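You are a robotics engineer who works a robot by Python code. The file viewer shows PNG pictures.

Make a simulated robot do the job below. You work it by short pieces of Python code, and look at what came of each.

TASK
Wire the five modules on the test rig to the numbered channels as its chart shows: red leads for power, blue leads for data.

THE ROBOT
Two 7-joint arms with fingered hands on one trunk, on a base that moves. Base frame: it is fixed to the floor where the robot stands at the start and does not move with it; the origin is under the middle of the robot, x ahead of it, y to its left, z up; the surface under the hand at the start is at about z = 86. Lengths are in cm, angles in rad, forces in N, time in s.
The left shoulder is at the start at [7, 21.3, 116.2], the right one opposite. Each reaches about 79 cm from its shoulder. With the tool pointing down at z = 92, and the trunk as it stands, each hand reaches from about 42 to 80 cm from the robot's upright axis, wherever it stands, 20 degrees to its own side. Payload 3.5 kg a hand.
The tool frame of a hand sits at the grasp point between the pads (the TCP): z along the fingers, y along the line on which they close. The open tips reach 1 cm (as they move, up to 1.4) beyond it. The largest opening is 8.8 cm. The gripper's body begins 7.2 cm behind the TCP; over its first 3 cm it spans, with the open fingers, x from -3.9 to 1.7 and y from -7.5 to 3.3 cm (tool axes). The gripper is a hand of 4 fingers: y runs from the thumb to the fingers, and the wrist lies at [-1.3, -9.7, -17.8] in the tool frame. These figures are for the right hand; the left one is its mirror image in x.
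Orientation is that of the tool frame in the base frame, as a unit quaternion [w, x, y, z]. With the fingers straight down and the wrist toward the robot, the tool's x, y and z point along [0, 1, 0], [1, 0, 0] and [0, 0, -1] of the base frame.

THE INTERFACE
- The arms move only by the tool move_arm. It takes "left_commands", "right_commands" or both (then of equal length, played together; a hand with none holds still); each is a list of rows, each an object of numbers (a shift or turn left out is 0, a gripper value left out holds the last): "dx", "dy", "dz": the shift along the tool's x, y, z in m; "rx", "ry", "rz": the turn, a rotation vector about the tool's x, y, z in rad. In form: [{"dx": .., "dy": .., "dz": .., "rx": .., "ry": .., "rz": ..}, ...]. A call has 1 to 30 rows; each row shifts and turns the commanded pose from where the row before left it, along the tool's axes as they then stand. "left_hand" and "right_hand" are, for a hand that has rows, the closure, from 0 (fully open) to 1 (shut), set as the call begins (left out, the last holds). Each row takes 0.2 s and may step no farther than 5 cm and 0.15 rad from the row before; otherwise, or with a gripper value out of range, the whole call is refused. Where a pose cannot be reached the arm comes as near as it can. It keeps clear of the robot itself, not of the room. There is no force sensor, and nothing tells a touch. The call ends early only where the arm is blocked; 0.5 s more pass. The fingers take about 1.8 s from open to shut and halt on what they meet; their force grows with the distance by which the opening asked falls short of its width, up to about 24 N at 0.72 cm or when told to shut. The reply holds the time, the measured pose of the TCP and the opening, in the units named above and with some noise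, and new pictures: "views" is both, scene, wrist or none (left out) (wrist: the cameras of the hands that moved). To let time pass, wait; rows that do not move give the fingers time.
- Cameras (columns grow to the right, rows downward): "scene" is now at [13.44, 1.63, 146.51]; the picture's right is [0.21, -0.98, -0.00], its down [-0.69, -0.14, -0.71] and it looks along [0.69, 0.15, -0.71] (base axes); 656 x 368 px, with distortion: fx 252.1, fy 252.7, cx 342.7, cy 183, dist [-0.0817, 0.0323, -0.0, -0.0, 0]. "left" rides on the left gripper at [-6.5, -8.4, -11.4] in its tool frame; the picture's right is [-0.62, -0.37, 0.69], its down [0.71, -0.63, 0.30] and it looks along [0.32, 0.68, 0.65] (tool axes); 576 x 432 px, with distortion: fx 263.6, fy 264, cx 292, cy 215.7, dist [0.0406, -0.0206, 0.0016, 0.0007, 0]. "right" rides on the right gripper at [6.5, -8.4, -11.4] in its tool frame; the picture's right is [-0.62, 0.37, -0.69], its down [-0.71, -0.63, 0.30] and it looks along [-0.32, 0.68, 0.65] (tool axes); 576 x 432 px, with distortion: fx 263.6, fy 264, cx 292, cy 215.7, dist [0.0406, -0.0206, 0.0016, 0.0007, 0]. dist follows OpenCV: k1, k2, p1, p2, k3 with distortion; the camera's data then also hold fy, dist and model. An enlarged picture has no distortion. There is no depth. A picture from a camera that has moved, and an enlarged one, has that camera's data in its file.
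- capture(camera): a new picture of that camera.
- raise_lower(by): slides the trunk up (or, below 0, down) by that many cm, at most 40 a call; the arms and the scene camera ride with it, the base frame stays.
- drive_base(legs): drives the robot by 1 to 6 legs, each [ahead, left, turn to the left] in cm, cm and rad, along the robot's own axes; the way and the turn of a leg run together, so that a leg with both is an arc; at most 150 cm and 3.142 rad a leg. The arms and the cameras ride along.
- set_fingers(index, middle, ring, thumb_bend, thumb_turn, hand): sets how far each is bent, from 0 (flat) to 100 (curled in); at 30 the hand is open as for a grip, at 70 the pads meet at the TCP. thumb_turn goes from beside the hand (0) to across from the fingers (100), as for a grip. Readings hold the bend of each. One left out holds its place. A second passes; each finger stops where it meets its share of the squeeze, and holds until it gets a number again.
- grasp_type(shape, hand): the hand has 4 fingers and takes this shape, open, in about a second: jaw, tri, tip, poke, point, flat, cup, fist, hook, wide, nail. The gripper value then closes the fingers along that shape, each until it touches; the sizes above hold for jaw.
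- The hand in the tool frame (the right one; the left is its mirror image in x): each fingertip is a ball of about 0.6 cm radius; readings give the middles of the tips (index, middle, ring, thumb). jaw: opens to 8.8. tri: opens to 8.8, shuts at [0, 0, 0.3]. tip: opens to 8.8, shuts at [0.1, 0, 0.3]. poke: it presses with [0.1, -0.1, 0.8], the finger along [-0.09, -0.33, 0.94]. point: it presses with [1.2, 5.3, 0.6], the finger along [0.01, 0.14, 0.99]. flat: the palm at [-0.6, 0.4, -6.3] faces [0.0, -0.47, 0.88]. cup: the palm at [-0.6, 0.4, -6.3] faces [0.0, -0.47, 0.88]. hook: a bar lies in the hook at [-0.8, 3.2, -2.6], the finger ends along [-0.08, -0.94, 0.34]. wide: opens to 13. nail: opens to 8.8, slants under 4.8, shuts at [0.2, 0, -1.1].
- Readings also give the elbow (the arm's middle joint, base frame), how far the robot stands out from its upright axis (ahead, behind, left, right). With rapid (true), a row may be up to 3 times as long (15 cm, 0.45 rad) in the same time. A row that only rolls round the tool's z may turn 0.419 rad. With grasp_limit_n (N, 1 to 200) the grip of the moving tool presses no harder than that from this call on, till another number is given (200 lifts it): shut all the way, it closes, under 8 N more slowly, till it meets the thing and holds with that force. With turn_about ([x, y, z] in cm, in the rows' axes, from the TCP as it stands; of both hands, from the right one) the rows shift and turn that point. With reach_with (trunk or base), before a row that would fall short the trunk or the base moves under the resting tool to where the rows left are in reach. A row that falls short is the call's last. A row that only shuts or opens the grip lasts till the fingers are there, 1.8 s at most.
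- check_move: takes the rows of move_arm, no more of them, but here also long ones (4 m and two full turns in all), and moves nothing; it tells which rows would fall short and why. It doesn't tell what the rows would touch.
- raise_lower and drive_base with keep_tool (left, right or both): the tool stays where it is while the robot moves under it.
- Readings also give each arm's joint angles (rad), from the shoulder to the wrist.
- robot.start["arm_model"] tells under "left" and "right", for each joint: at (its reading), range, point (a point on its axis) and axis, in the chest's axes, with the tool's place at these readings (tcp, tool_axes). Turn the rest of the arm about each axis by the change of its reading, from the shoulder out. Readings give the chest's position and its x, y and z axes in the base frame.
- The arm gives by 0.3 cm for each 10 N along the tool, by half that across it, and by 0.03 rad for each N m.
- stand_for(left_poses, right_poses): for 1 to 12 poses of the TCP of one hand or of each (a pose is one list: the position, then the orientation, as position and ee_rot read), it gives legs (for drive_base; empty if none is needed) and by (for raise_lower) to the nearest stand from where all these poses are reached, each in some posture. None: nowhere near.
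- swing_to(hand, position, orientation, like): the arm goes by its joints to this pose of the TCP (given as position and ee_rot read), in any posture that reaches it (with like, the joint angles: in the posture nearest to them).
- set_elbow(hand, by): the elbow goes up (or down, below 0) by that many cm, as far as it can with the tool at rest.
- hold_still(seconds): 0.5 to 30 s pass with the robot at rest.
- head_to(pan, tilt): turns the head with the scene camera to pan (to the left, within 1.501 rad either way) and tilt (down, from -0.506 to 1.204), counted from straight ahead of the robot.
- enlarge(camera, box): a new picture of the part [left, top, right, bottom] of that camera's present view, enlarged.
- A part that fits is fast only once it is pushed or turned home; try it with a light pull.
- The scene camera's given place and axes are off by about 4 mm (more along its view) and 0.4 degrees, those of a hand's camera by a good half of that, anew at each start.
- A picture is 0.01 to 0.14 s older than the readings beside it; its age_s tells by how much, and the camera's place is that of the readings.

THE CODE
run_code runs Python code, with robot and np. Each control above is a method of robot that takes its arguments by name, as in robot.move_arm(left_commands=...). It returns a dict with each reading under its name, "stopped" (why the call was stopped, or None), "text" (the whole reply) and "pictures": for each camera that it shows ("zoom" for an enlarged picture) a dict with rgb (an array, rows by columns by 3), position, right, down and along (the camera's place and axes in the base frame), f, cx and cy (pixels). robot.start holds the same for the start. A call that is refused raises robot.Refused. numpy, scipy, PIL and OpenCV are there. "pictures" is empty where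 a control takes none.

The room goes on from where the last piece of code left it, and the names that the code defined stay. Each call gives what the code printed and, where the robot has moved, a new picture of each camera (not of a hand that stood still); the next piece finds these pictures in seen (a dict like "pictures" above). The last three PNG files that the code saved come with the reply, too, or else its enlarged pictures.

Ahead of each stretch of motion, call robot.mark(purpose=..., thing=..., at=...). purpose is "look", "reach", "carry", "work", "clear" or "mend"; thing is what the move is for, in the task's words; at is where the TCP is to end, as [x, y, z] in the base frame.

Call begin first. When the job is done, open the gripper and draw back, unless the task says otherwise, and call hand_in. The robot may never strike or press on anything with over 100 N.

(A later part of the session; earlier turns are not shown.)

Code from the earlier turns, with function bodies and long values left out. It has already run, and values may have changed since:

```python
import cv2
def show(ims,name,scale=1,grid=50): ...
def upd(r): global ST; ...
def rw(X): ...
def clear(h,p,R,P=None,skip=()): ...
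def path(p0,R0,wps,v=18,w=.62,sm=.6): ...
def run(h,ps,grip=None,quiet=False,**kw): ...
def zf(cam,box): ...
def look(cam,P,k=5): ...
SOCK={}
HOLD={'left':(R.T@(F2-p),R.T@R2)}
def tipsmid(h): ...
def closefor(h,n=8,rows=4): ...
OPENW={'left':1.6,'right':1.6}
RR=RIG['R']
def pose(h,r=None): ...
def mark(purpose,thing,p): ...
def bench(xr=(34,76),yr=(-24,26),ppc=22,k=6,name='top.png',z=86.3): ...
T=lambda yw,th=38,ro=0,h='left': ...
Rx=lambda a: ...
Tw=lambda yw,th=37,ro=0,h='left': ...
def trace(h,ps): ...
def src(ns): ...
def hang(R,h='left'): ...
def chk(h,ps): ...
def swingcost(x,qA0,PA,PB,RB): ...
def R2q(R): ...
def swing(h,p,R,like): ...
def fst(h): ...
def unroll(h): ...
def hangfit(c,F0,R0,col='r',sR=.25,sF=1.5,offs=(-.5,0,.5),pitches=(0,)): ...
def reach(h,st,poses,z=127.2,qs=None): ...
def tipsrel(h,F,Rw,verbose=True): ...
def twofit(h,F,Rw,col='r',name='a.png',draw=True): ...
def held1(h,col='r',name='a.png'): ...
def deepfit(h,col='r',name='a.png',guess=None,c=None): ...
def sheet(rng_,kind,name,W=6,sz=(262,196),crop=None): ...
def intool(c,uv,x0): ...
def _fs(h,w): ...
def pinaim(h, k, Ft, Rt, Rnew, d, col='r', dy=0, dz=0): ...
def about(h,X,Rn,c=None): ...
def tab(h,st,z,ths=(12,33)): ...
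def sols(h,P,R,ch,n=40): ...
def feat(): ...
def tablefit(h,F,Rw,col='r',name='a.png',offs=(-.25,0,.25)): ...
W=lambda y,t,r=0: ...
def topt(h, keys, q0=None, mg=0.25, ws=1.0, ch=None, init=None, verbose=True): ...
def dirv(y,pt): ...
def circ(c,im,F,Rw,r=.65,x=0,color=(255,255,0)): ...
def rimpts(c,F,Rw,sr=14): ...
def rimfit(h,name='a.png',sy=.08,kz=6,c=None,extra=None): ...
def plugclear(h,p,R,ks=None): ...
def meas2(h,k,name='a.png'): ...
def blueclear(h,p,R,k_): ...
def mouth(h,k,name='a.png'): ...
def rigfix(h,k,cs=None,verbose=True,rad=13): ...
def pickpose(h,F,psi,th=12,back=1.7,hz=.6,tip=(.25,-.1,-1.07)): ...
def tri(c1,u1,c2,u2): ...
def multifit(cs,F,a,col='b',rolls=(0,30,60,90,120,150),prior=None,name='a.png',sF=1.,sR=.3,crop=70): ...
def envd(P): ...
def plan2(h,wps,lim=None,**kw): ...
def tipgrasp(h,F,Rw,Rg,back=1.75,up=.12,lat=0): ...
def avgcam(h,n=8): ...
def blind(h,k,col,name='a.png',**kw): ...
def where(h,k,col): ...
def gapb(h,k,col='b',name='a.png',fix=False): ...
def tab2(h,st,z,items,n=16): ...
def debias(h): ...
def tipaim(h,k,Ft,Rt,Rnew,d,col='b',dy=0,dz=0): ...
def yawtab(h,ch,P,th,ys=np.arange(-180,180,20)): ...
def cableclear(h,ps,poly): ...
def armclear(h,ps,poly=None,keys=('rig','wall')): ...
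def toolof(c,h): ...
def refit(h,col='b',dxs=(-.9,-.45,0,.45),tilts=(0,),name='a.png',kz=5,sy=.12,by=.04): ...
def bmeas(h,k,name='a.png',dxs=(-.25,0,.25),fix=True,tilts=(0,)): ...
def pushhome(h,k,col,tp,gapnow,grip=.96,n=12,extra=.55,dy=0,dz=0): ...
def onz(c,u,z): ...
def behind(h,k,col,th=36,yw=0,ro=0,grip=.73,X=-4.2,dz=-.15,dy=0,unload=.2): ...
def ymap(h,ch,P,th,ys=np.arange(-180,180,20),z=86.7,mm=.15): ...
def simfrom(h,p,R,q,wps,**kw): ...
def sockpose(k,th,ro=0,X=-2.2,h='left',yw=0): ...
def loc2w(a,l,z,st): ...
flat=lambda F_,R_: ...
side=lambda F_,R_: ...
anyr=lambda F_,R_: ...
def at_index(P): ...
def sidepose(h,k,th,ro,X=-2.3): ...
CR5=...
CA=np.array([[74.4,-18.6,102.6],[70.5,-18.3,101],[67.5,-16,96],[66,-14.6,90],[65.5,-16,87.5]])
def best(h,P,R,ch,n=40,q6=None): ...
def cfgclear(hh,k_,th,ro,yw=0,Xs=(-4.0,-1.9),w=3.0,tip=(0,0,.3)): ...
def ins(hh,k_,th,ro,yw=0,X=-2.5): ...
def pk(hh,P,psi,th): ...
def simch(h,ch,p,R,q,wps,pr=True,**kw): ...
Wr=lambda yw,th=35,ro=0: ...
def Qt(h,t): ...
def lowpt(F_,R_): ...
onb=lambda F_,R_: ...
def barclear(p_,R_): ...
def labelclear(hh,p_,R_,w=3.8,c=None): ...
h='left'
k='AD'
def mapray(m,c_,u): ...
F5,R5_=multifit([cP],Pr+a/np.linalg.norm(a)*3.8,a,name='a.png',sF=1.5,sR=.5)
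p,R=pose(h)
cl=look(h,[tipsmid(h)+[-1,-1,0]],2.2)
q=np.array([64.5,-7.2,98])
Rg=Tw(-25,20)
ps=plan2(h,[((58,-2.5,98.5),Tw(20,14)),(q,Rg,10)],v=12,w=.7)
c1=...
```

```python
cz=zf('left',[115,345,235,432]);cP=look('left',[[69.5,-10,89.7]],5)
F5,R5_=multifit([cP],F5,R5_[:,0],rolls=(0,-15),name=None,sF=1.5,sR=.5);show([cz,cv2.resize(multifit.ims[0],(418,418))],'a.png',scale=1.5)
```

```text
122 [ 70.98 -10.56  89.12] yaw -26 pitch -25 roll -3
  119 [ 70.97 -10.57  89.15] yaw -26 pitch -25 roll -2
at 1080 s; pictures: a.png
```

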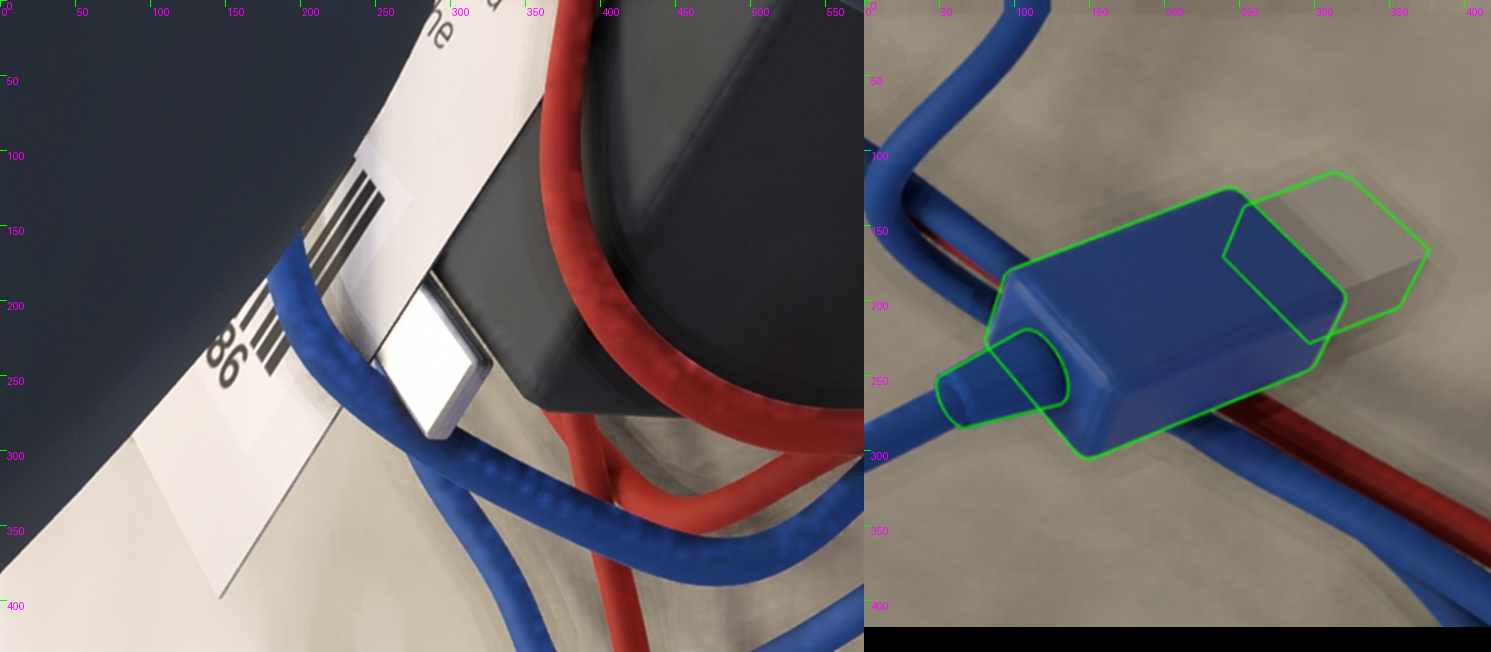

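```python
if R5_[2,2]<0: R5_=R5_@Rx(np.pi)
r=upd(robot.grasp_type(shape='tip',hand=h));OPENW[h]=3.2
Rg=R5_@Qt(h,40).T;print(hang(Rg,h));ft0=np.array([-.05,-.05,.33]);qg=F5-R5_[:,0]*1.85-Rg@ft0
ps=plan2(h,[(qg+[-1,.3,3],Rg,7)],v=7);trace(h,ps);print(cableclear(h,ps+[(qg,Rg)],CR5),cableclear(h,ps+[(qg,Rg)],CA),plugclear(h,qg,Rg),clear(h,qg,Rg))
if plan2.ok:
    run(h,[pose(h)]*2+ps+[ps[-1]],grip=.755,grasp_limit_n=10);fst(h)
    cP2=look('left',[F5-R5_[:,0]*1.2],4);F5,R5_=multifit([cP,cP2],F5,R5_[:,0],rolls=(0,-10),name='a.png');tipsrel(h,F5,R5_)
```

```text
yaw -25 th 15 roll -2
sim rows 8 err 0.00 margin 0.39 q [ 1.55 -0.02 -0.05  0.62  0.72 -0.61  1.24] elbow [ 36.  -8. 124.] {'rig': (7.0, 41, 6), 'board': (28.9, 32, 0), 'table': (7.4, 43, 7), 'wall': (33.4, 36, 6), 'box': (4.5, 46, 3)} 
check: every row is in reach 
0.42/1 0.42/1 0.42/1 0.41/1 0.40/1 0.39/1 0.39/1 0.39/1
(2.3, 36, 8) (1.1, 36, 8) {'ED': (2.5, 36), '4D': (1.6, 40)} {'rig': (6.0, 41), 'board': (32.8, 32), 'table': (4.4, 43), 'wall': (33.0, 36), 'box': (5.2, 32)}
t 1084.6 left [68.44 -9.54 93.2 ] err [ 0.07 -0.12 -0.  ] [-0.  -0.2  0.3] open 2.31 q [ 1.59 -0.02 -0.08  0.7   0.68 -0.59  1.29] chest z 127.61
 open 2.31 tips [[0.08, 1.59, 0.31], [-0.02, -1.69, 0.25]] dist 3.28 bend [60.0, 93.0, 95.0, 59.0, 100.0] t 1084.6
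  210 [ 70.9  -10.58  89.23] yaw -25 pitch -27 roll -2
  205 [ 70.91 -10.57  89.22] yaw -25 pitch -27 roll -2
 tips vs plug [[-3.99, 1.41, 2.05], [-4.02, -1.87, 2.16]] mid [-4.01 -0.23  2.1 ]
at 1085 s; pictures: scene, left, a.png
```

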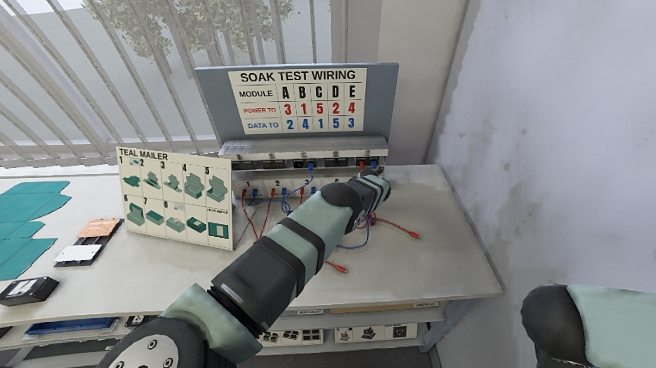

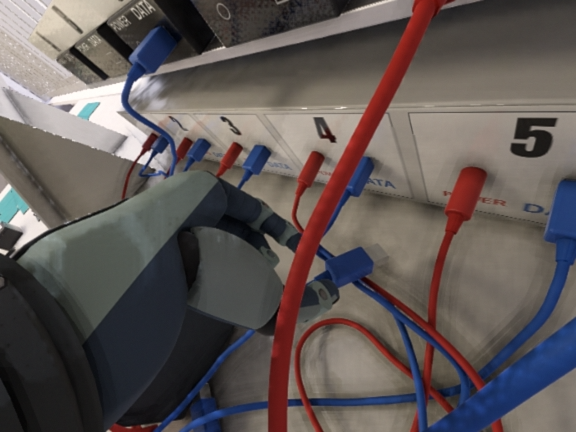

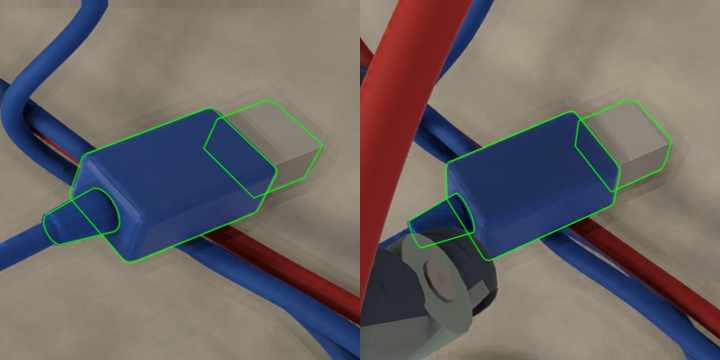

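```python
if R5_[2,2]<0: R5_=R5_@Rx(np.pi)
Rg=R5_@Qt(h,41).T;qg=tipgrasp(h,F5,R5_,Rg,back=1.85,up=0.03)
ps=plan2(h,[(qg+[-.3,.1,1],Rg,4),(qg,Rg,2.5)]);trace(h,ps)
if plan2.ok:
    run(h,ps+[ps[-1]])
    cP2=look('left',[F5-R5_[:,0]*1.2],4);F5,R5_=multifit([cP2],F5,R5_[:,0],rolls=(0,-10),name='a.png',sF=.3);tipsrel(h,F5,R5_)
```

```text
sim rows 8 err 0.01 margin 0.30 q [ 1.36 -0.03 -0.47  0.35  0.33 -0.9   1.63] elbow [ 35.  -7. 119.] {'rig': (6.0, 41, 6), 'board': (32.0, 32, 0), 'table': (4.6, 43, 6), 'wall': (32.7, 36, 5), 'box': (5.4, 46, 0)} 
check: every row is in reach 
0.38/1 0.37/1 0.37/1 0.36/3 0.31/3 0.30/3 0.31/3 0.32/3
t 1087.6 left [69.34 -9.78 90.45] err [-0.05  0.03  0.08] [-0.1  0.1  0. ] open 2.35 q [ 1.35 -0.02 -0.33  0.3   0.52 -0.87  1.43] chest z 127.61
  134 [ 71.01 -10.5   89.14] yaw -25 pitch -26 roll -2
  133 [ 71.01 -10.49  89.13] yaw -25 pitch -27 roll -2
 tips vs plug [[-2.07, 1.52, 0.08], [-2.09, -1.89, 0.18]] mid [-2.08 -0.19  0.13]
at 1088 s; pictures: scene, left, a.png
```

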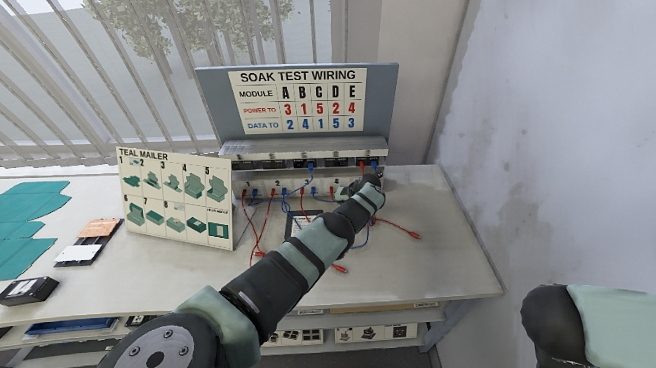

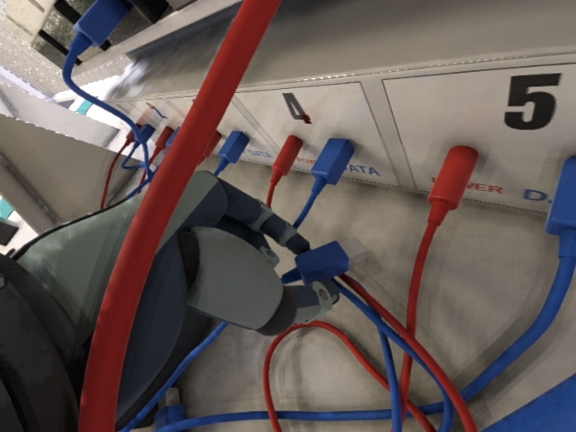

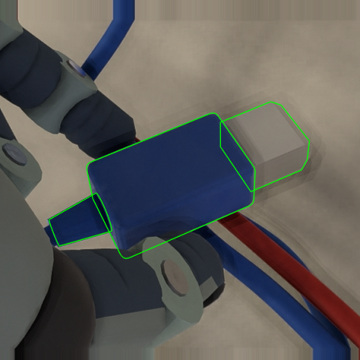

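```python
if R5_[2,2]<0: R5_=R5_@Rx(np.pi)
p,R=pose(h);q=p+R5_@[.15,.12,-.03]
run(h,[(q,R)]*2,quiet=True);closefor(h,10,5);fst(h)
p,R=pose(h);HOLD[h]=(R.T@(F5-p),R.T@R5_);refit(h,'b',dxs=(-.2,0,.2))
```

```text
t 1090.2 open 1.07 [ 0.03  1.14  0.39  0.02 -1.19  0.32]
 open 1.07 tips [[0.03, 1.14, 0.39], [0.02, -1.19, 0.32]] dist 2.33 bend [65.0, 99.0, 100.0, 64.0, 100.0] t 1090.2
 refit [138, 138, 136] [-1.36 -0.14  1.59] tilt 39.5 yaw -1.8 yaw -33.0 pitch -25.3 roll -4.6 [[-1.87, 1.22, 0.07], [-1.84, -1.11, 0.07]]
at 1090 s; pictures: scene, left, a.png
```

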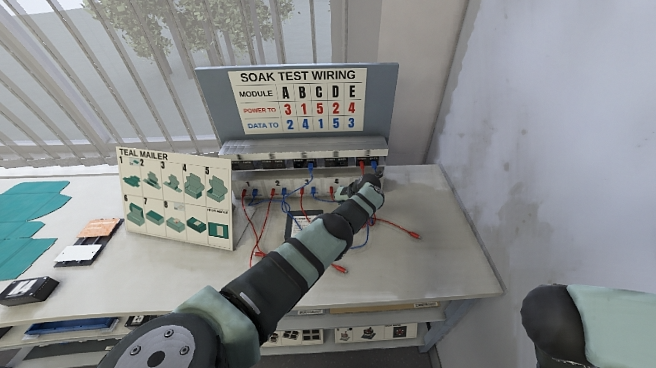

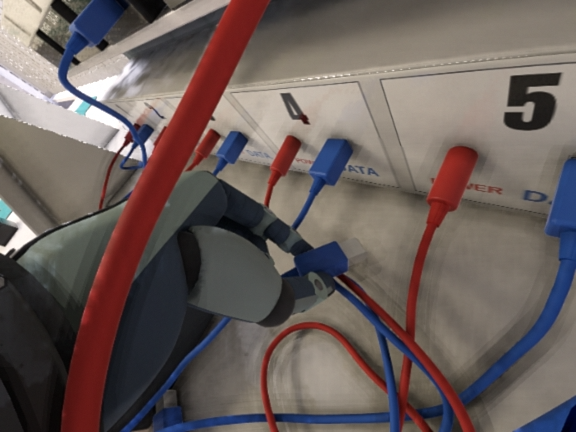

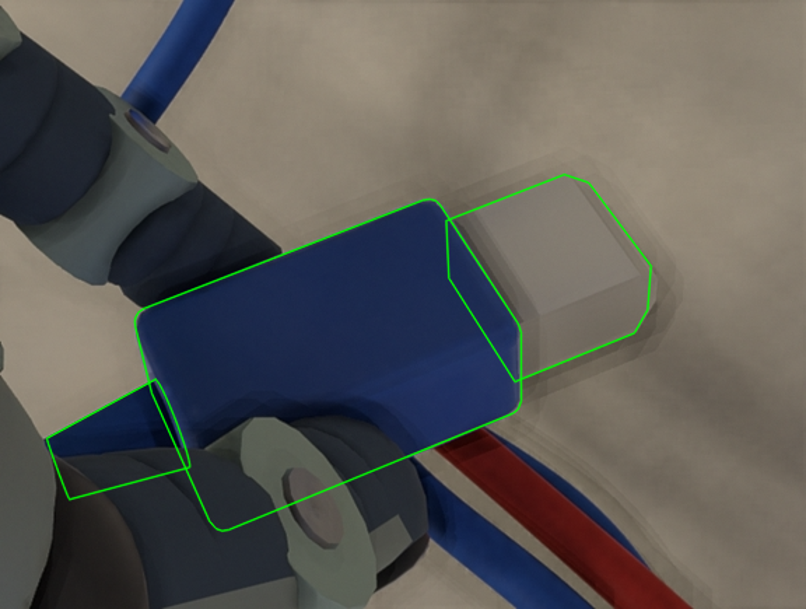

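```python
p,R=pose(h);OPENW[h]=2.3
wps=[(p+[-1.2,.4,3],R,5),((64,-8.5,100),Tw(-25,26)),((60.5,-9,108.5),Tw(-28,38))]
ps=plan2(h,wps,v=10);trace(h,ps);print(cableclear(h,ps,CR5),cableclear(h,ps,CA))
if plan2.ok:
    mark('carry','blue lead from channel 2: plug to module A DATA',rw(SOCK[k]+[-3.8,0,0]))
    run(h,ps,grip=1.0,grasp_limit_n=15);fst(h);refit(h,'b',dxs=(-.2,0,.2),tilts=(-20,0,10),name='b.png');show([look('scene',[[55,0,97]],5)],'a.png',scale=2)
```

```text
sim rows 15 err 0.00 margin 0.29 q [2.28 0.02 0.16 1.79 0.83 0.11 1.71] elbow [ 31.  -5. 145.] {'rig': (5.9, 41, 0), 'board': (29.7, 32, 9), 'table': (4.7, 43, 0), 'wall': (32.7, 36, 0), 'box': (5.1, 46, 5)} 
check: every row is in reach 
0.29/3 0.36/1 0.34/1 0.33/1 0.31/1 0.30/1 0.30/1 0.30/1 0.31/1 0.32/1 0.34/1 0.36/1 0.38/1 0.40/1 0.42/1
(2.3, 37, 0) (1.1, 36, 0)
t 1094.4 left [ 60.37  -8.97 108.34] err [-0.13  0.03 -0.16] [0.3 0.2 0. ] open 1.03 q [ 2.31 -0.04  0.1   1.83  0.75  0.09  1.74] chest z 127.16
 open 1.03 tips [[-0.07, 1.0, 0.32], [0.23, -1.16, 0.26]] dist 2.18 bend [66.0, 100.0, 100.0, 65.0, 100.0] t 1094.4
 refit [144, 144, 143, 142] [-1.3  -0.37  1.49] tilt 38.6 yaw -7.5 yaw -41.6 pitch -0.6 roll 3.2 [[-1.85, 1.15, 0.08], [-1.84, -1.03, 0.07]]
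at 1095 s; pictures: scene, left, b.png, a.png
```

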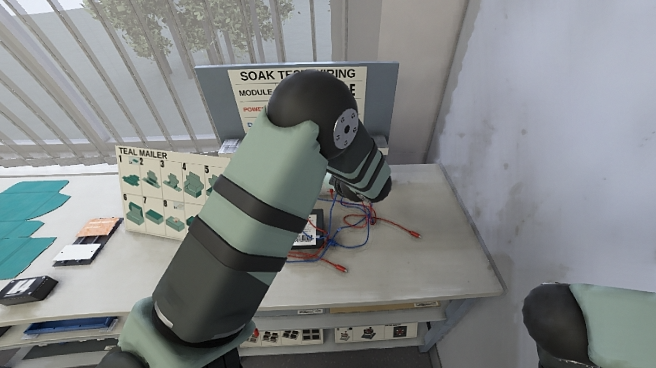

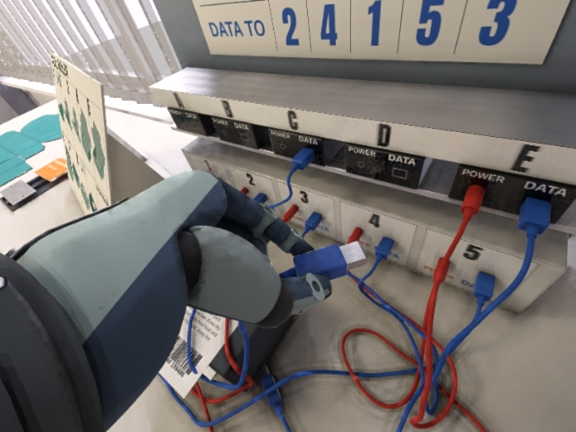

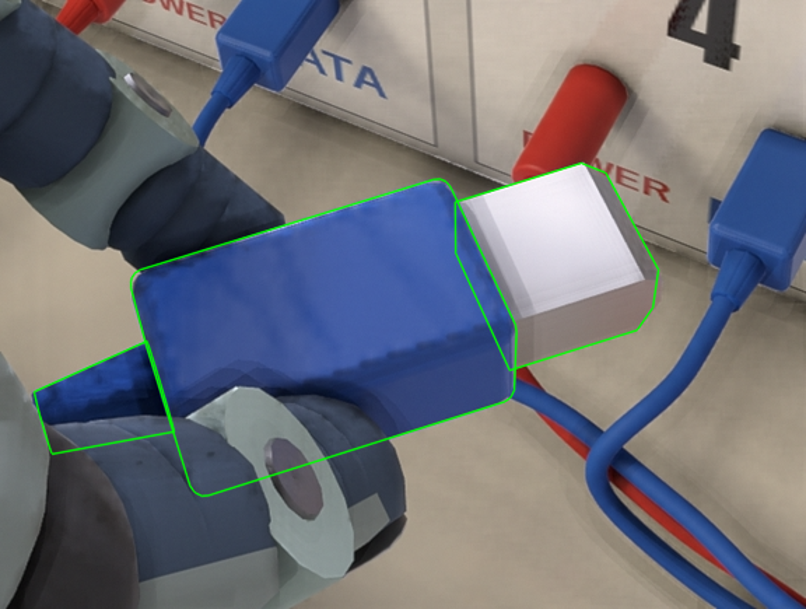

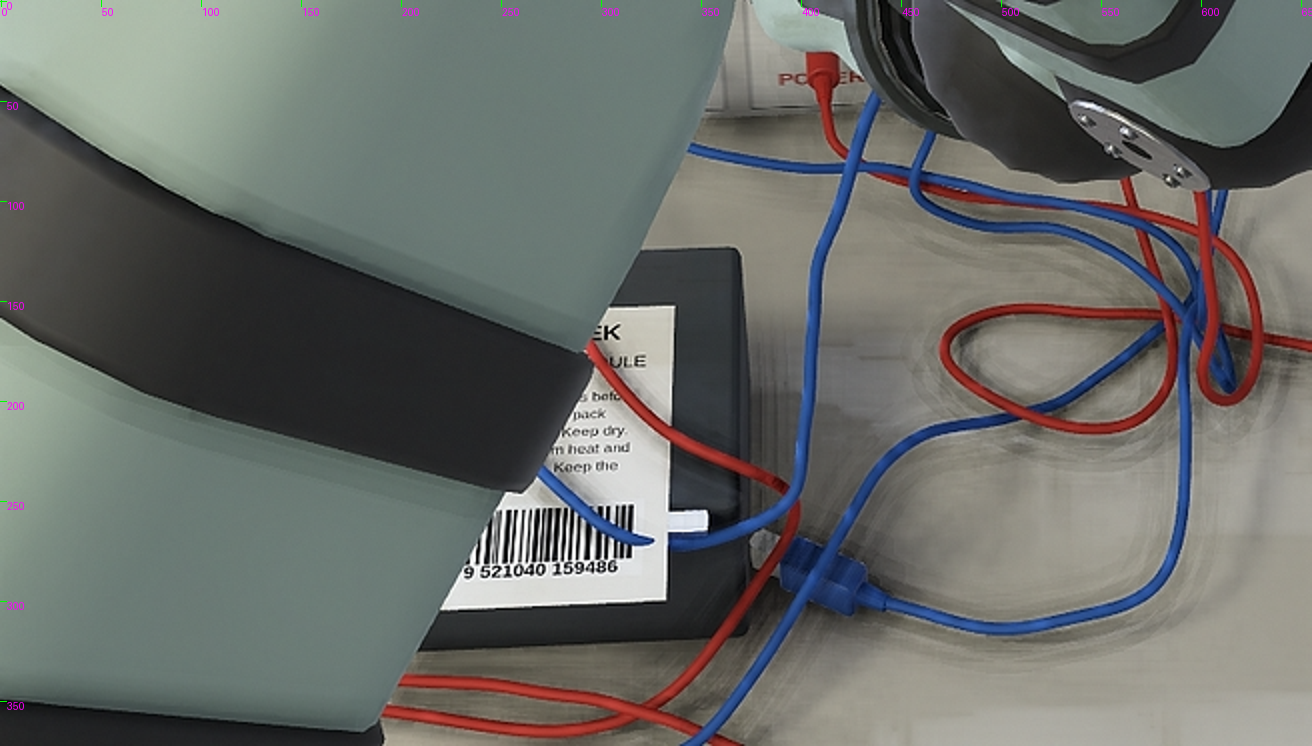

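```python
p,R=pose(h)
ps=plan2(h,[((58.8,-18.3,103.3),Tw(-58,38))],v=6);trace(h,ps);print(cableclear(h,ps,CR5),cableclear(h,ps,CA))
if plan2.ok:
    mark('mend','blue lead from channel 2: draw its cable off the label flap',ps[-1][0])
    run(h,ps);fst(h);refit(h,'b',dxs=(-.2,0,.2),tilts=(-10,0,10),name=None);show([look(h,[[52,-1,93.6]],4),look('scene',[[53,-3,95]],6)],'a.png',scale=1.3)
```

```text
sim rows 12 err 0.00 margin 0.38 q [2.16 0.16 0.3  1.79 0.61 0.47 1.21] elbow [ 35.  -3. 141.] {'rig': (15.5, 40, 0), 'board': (30.2, 32, 0), 'table': (16.8, 46, 11), 'wall': (32.6, 36, 10), 'box': (14.1, 46, 4)} 
check: every row is in reach 
0.38/1 0.40/1 0.42/1 0.44/1 0.45/1 0.47/1 0.49/1 0.50/1 0.52/1 0.53/1 0.55/1 0.56/1
(8.1, 40, 11) (9.7, 40, 11)
t 1097.3 left [ 58.8  -18.17 103.34] err [0.   0.13 0.04] [-0.4 -0.1 -0.2] open 1.03 q [ 2.21 -0.05  0.09  1.82  0.44  0.42  1.39] chest z 127.16
 open 1.03 tips [[-0.07, 1.0, 0.32], [0.23, -1.16, 0.26]] dist 2.18 bend [66.0, 100.0, 100.0, 65.0, 100.0] t 1097.3
 refit [131, 129, 129, 129] [-1.22 -0.32  1.61] tilt 41.0 yaw -7.0 yaw -70.7 pitch -2.8 roll 0.9 [[-1.86, 1.1, 0.2], [-1.86, -1.07, 0.08]]
at 1097 s; pictures: scene, left, a.png
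```

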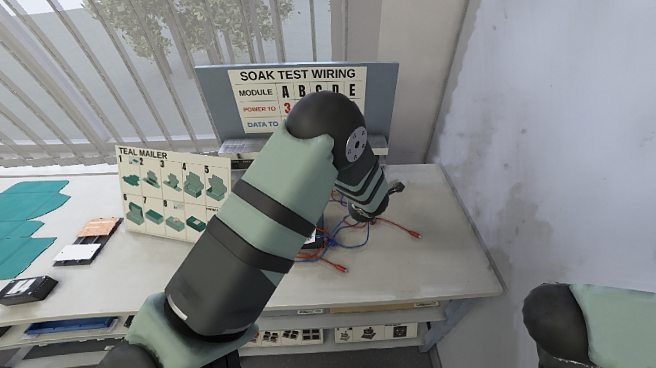

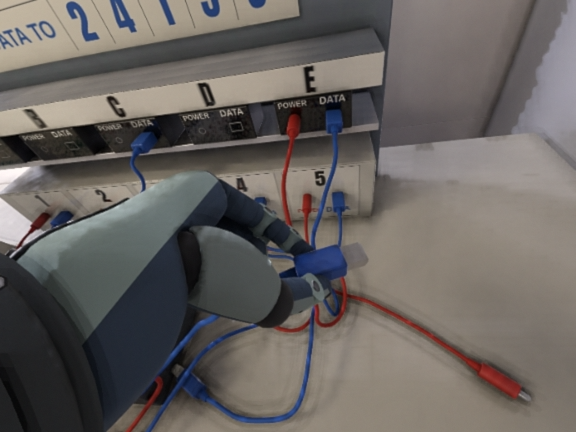

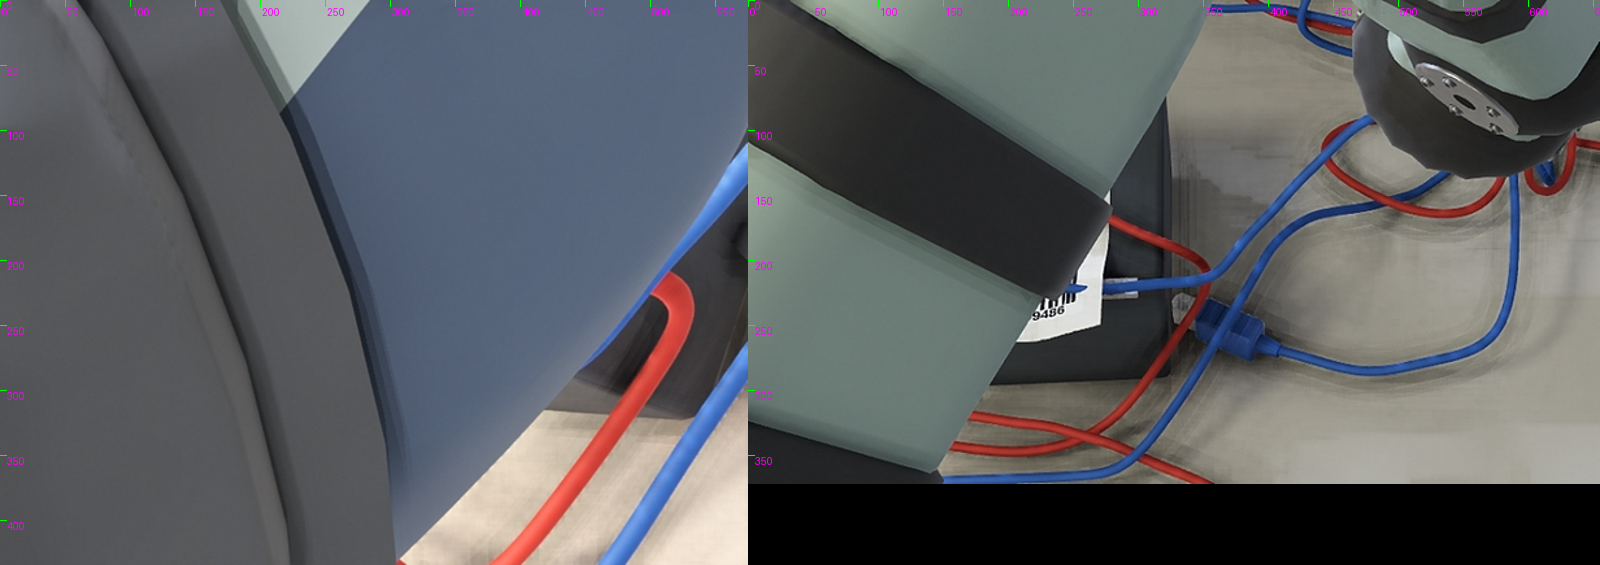

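```python
show([look('scene',[[51,-1,94]],14)],'a.png',scale=2)
```

```text
at 1097 s; pictures: a.png
```

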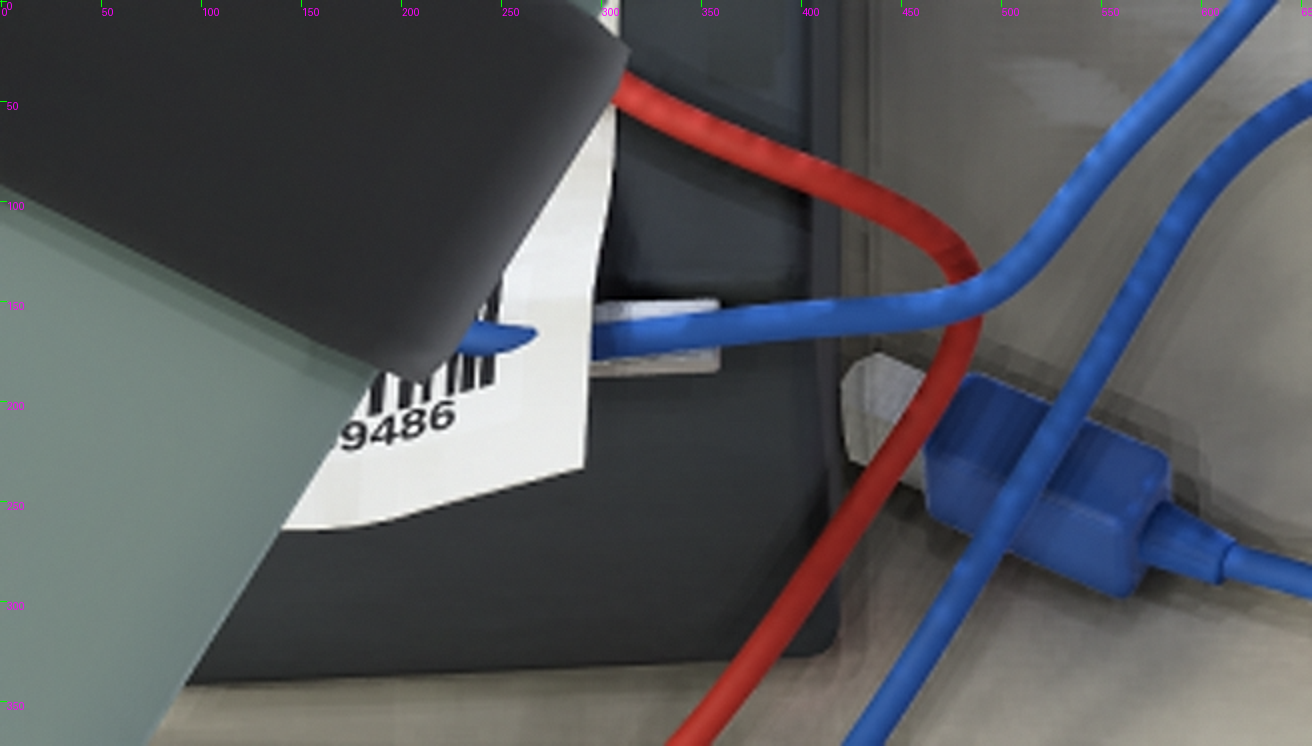

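```python
ps=plan2(h,[((54,-16.5,97.5),Tw(-75,34)),((47.7,-21.5,92.3),Tw(-90,32))],v=8);trace(h,ps)
if plan2.ok:
    run(h,ps);fst(h);refit(h,'b',dxs=(-.2,0,.2),tilts=(-10,0,10),name=None);show([look('scene',[[51,-1,94]],12),look('scene',[[52,-8,93]],5)],'a.png',scale=1.2)
```

```text
sim rows 14 err 0.00 margin 0.39 q [1.95 0.16 0.18 1.91 0.03 0.77 0.54] elbow [ 37.  -3. 135.] {'rig': (16.7, 41, 0), 'board': (34.7, 13, 5), 'table': (6.2, 46, 12), 'wall': (32.7, 36, 0), 'box': (10.3, 32, 6)} 
check: every row is in reach 
0.39/1 0.42/1 0.46/1 0.49/1 0.52/1 0.55/1 0.56/1 0.56/1 0.55/1 0.55/1 0.55/1 0.54/1 0.55/1 0.56/1
t 1100.5 left [ 47.8  -21.53  92.38] err [ 0.1  -0.03  0.08] [ 0.  -0.   0.1] open 1.03 q [ 1.97 -0.1  -0.03  1.92 -0.09  0.78  0.78] chest z 127.24
 open 1.03 tips [[-0.07, 1.0, 0.32], [0.23, -1.16, 0.26]] dist 2.18 bend [66.0, 100.0, 100.0, 65.0, 100.0] t 1100.5
 refit [151, 151, 148, 148] [-1.21 -0.34  1.63] tilt 41.2 yaw -7.6 yaw -103.6 pitch -9.1 roll 3.0 [[-1.88, 1.11, 0.15], [-1.86, -1.07, 0.15]]
at 1101 s; pictures: scene, left, a.png
```

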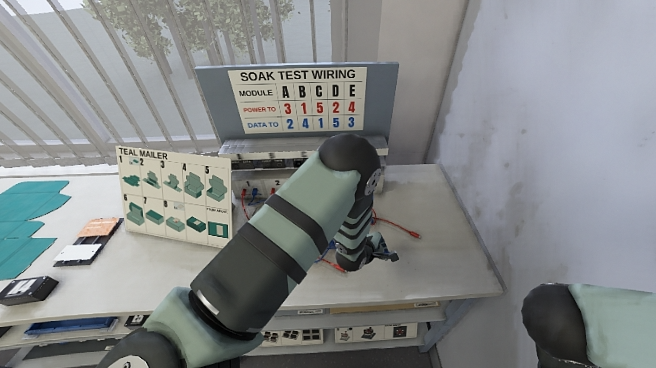

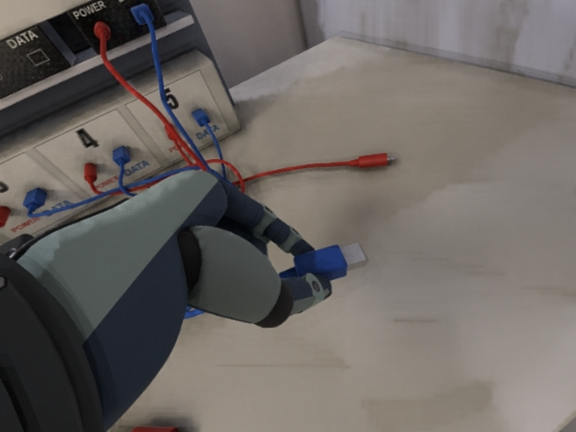

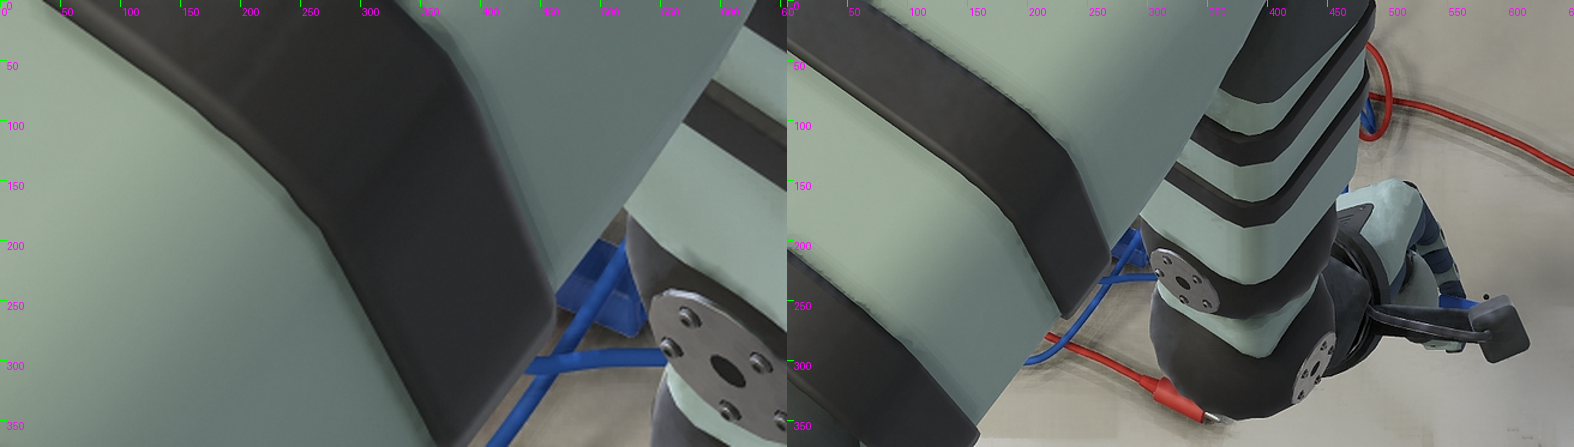

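```python
mark('look','label of the black box',pose(h)[0])
r=upd(robot.head_to(pan=-.05,tilt=.7));c=look('scene',[[51,-1,94]],10);print(c['position']);show([c,look('scene',[[52,-8,93]],5)],'a.png',scale=1.2)
```

```text
[  6.456 -15.542 158.086]
at 1102 s; pictures: scene, a.png
```

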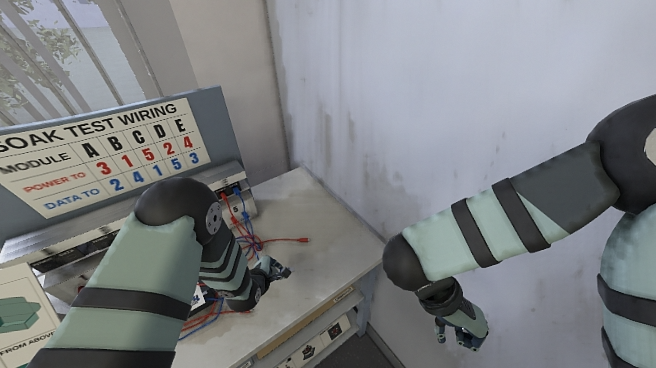

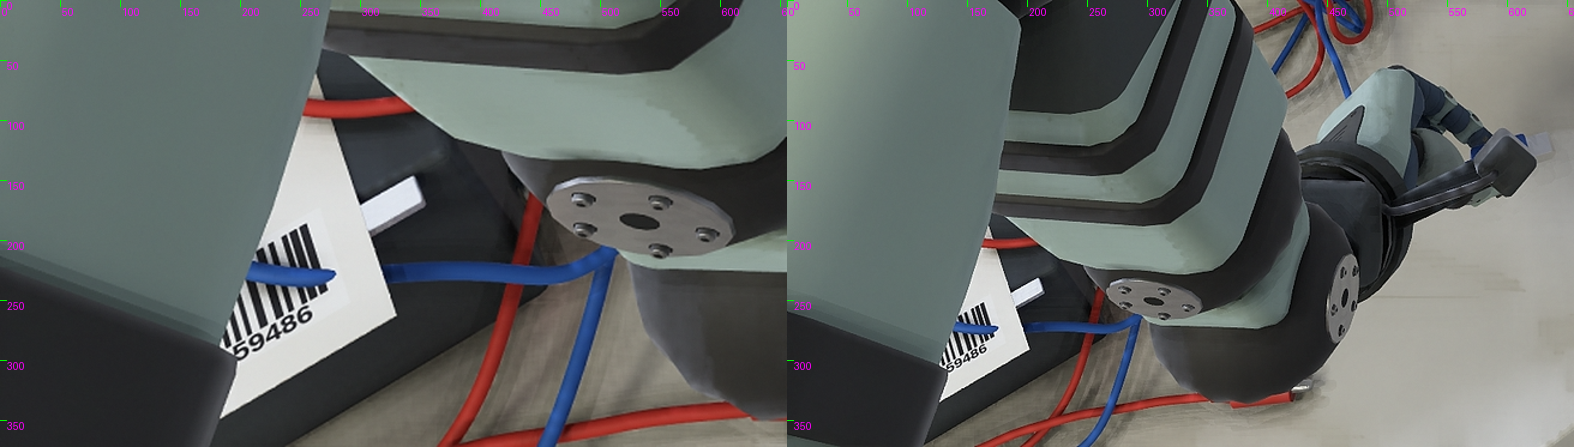

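```python
def pullstep(d,v=2):
    p,R=pose(h);run(h,path(p,R,[(p+np.array(d,float),R)],v=v,sm=.2));fst(h);refit(h,'b',dxs=(-.2,0,.2),tilts=(0,),name=None)
    show([look('scene',[[51,-1,94]],10),look('scene',[[52,-8,93]],5)],'a.png',scale=1.2)
mark('mend','blue lead from channel 2: draw its cable off the label flap',pose(h)[0]+[0,-4,0])
pullstep([0,-2.5,0])
```

```text
t 1103.9 left [ 47.71 -24.    92.41] err [-0.12  0.03  0.  ] [0.  0.  0.2] open 1.03 q [ 1.96 -0.13  0.04  1.86  0.02  0.74  0.85] chest z 127.24
 open 1.03 tips [[-0.07, 1.0, 0.32], [0.23, -1.16, 0.26]] dist 2.18 bend [66.0, 100.0, 100.0, 65.0, 100.0] t 1103.9
 refit [148, 147, 147] [-1.21 -0.34  1.64] tilt 41.7 yaw -7.6 yaw -103.6 pitch -9.3 roll 3.4 [[-1.89, 1.11, 0.14], [-1.86, -1.07, 0.16]]
at 1104 s; pictures: scene, left, a.png
```

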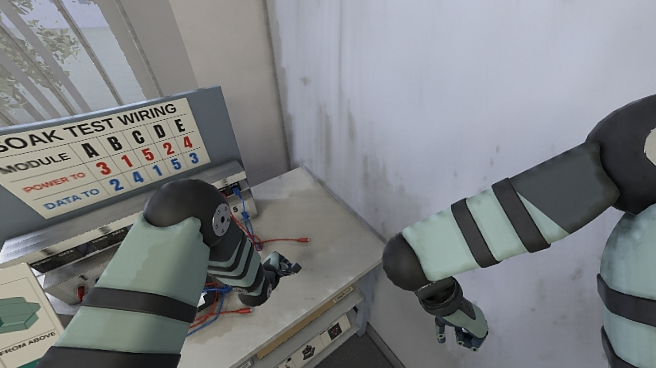

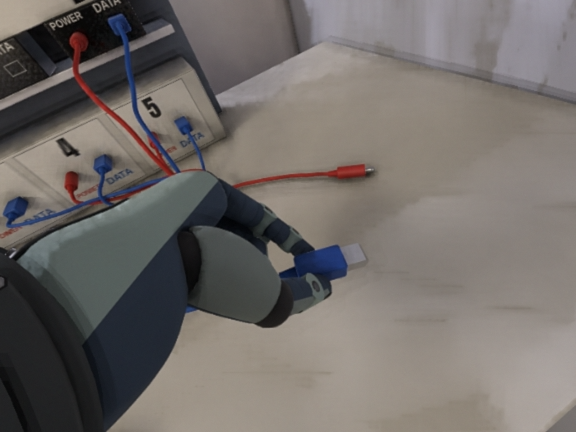

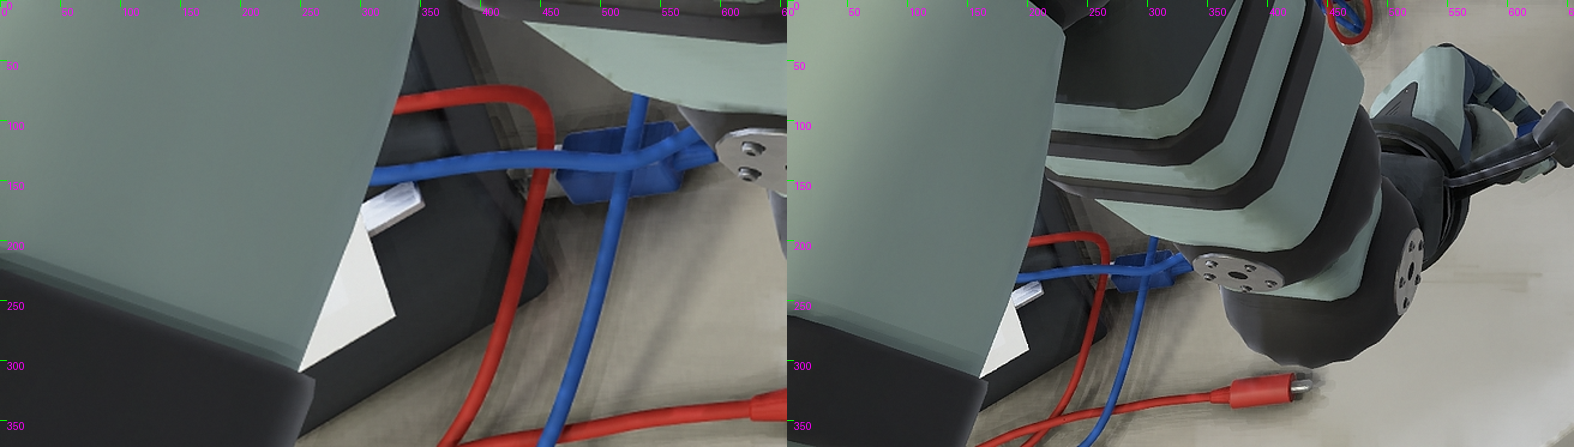

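```python
ps=plan2(h,[((53.5,-22,98.5),Tw(-78,34))],v=7)
if plan2.ok:
    run(h,ps);fst(h);show([look('scene',[[53,1,94]],8),look('scene',[[52,-8,93]],5)],'a.png',scale=1.2)
```

```text
sim rows 10 err 0.00 margin 0.32 q [2.08 0.18 0.28 1.84 0.33 0.6  0.81] elbow [ 36.  -2. 139.] {'rig': (21.3, 41, 8), 'board': (39.4, 12, 8), 'table': (6.3, 46, 0), 'wall': (31.8, 36, 0), 'box': (14.5, 15, 0)} 
check: every row is in reach 
t 1106.3 left [ 53.5  -22.18  98.37] err [ 0.   -0.18 -0.13] [ 0.1  0.3 -0.1] open 1.04 q [ 2.12 -0.06  0.06  1.85  0.16  0.57  1.02] chest z 127.24
 open 1.04 tips [[-0.07, 1.0, 0.32], [0.23, -1.16, 0.26]] dist 2.18 bend [66.0, 100.0, 100.0, 65.0, 100.0] t 1106.3
at 1106 s; pictures: scene, left, a.png
```

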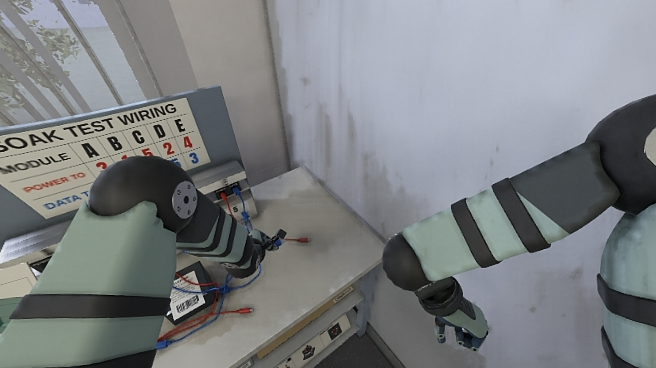

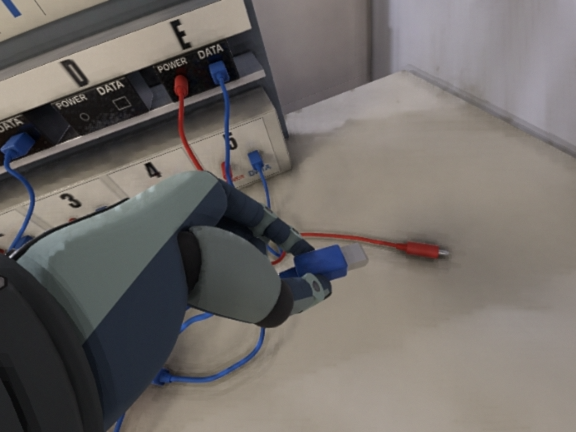

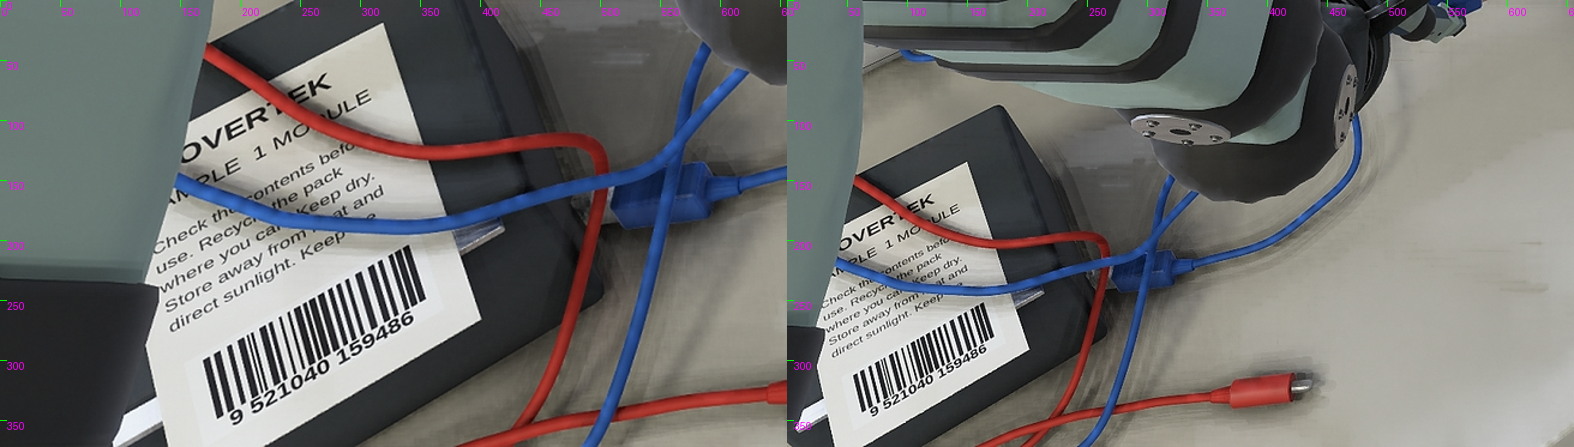

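```python
f,Q=HOLD[h];Ri=RR@Q.T;print(hang(RR.T@Ri,h));Ri=T(6,39,0);qi=rw(SOCK[k]+[-3.0,-5.5,.5])-Ri@f
wps=[((60,-20,106),Tw(-60,38)),((63.5,-10,110.5),Tw(-35,38)),((65.5,2,111),Tw(-10,38)),((67.5,13,108),Tw(8,38)),(qi,Ri,7)]
ps=plan2(h,wps,v=13);trace(h,ps);print(cableclear(h,ps,CR5),cableclear(h,ps,CA),[plugclear(h,*t) for t in ps[-12::3]])
if plan2.ok:
    mark('carry','blue lead from channel 2: plug to module A DATA',rw(SOCK[k]+[-3.8,0,0]))
    run(h,ps+[ps[-1]]);fst(h);r=upd(robot.head_to(pan=.55,tilt=.75))
    Ft,Rt=bmeas(h,k,tilts=(-15,0,10));cs=bench((36,80),(-26,34),ppc=16,name='top.png')
```

```text
yaw 8 th 41 roll -5
sim rows 27 err 0.00 margin 0.38 q [ 1.96  0.43 -0.09  1.18  0.88 -0.15  1.66] elbow [ 39.   5. 135.] {'rig': (4.6, 43, 25), 'board': (4.4, 33, 26), 'table': (12.3, 46, 0), 'wall': (31.2, 36, 4), 'box': (13.9, 43, 23)} 
check: every row is in reach 
0.38/1 0.41/1 0.44/1 0.47/1 0.49/1 0.52/1 0.54/1 0.56/1 0.58/1 0.59/1 0.57/4 0.53/4 0.49/4 0.47/4 0.45/4 0.45/4 0.45/4 0.45/4 0.46/4 0.47/4 0.50/4 0.52/4 0.54/4 0.56/4 0.57/4 0.58/4 0.59/4
(8.9, 40, 3) (10.1, 40, 5) [{}, {}, {}, {}]
t 1113.0 left [ 69.41  19.89 103.6 ] err [ 0.06  0.15 -0.  ] [0.1 0.1 0.2] open 0.91 q [ 1.97  0.39 -0.18  1.23  0.8  -0.18  1.72] chest z 127.31
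 open 0.91 tips [[-0.07, 1.0, 0.32], [0.39, -1.18, 0.2]] dist 2.23 bend [65.0, 100.0, 100.0, 64.0, 100.0] t 1113.0
 rigfix n 11 shift(rig) [0.047 0.043 0.008] rot [ 0.009  0.109 -0.006] resid [0.01 0.02 0.01 0.   0.   0.   0.   0.03 0.   0.   0.  ]
 refit [109, 109, 108, 108] [-1.23 -0.4   1.57] tilt 40.7 yaw -9.2 yaw -3.4 pitch -1.7 roll 3.1 [[-1.9, 1.12, 0.12], [-1.85, -1.11, 0.16]]
 front [-2.99 -5.22  0.63] tip [-1.69 -5.3   0.59] yaw -3.4 pitch -1.8 roll 3.2 hand yaw 6 th 39 roll -0
at 1114 s; pictures: scene, left, a.png, top.png
```

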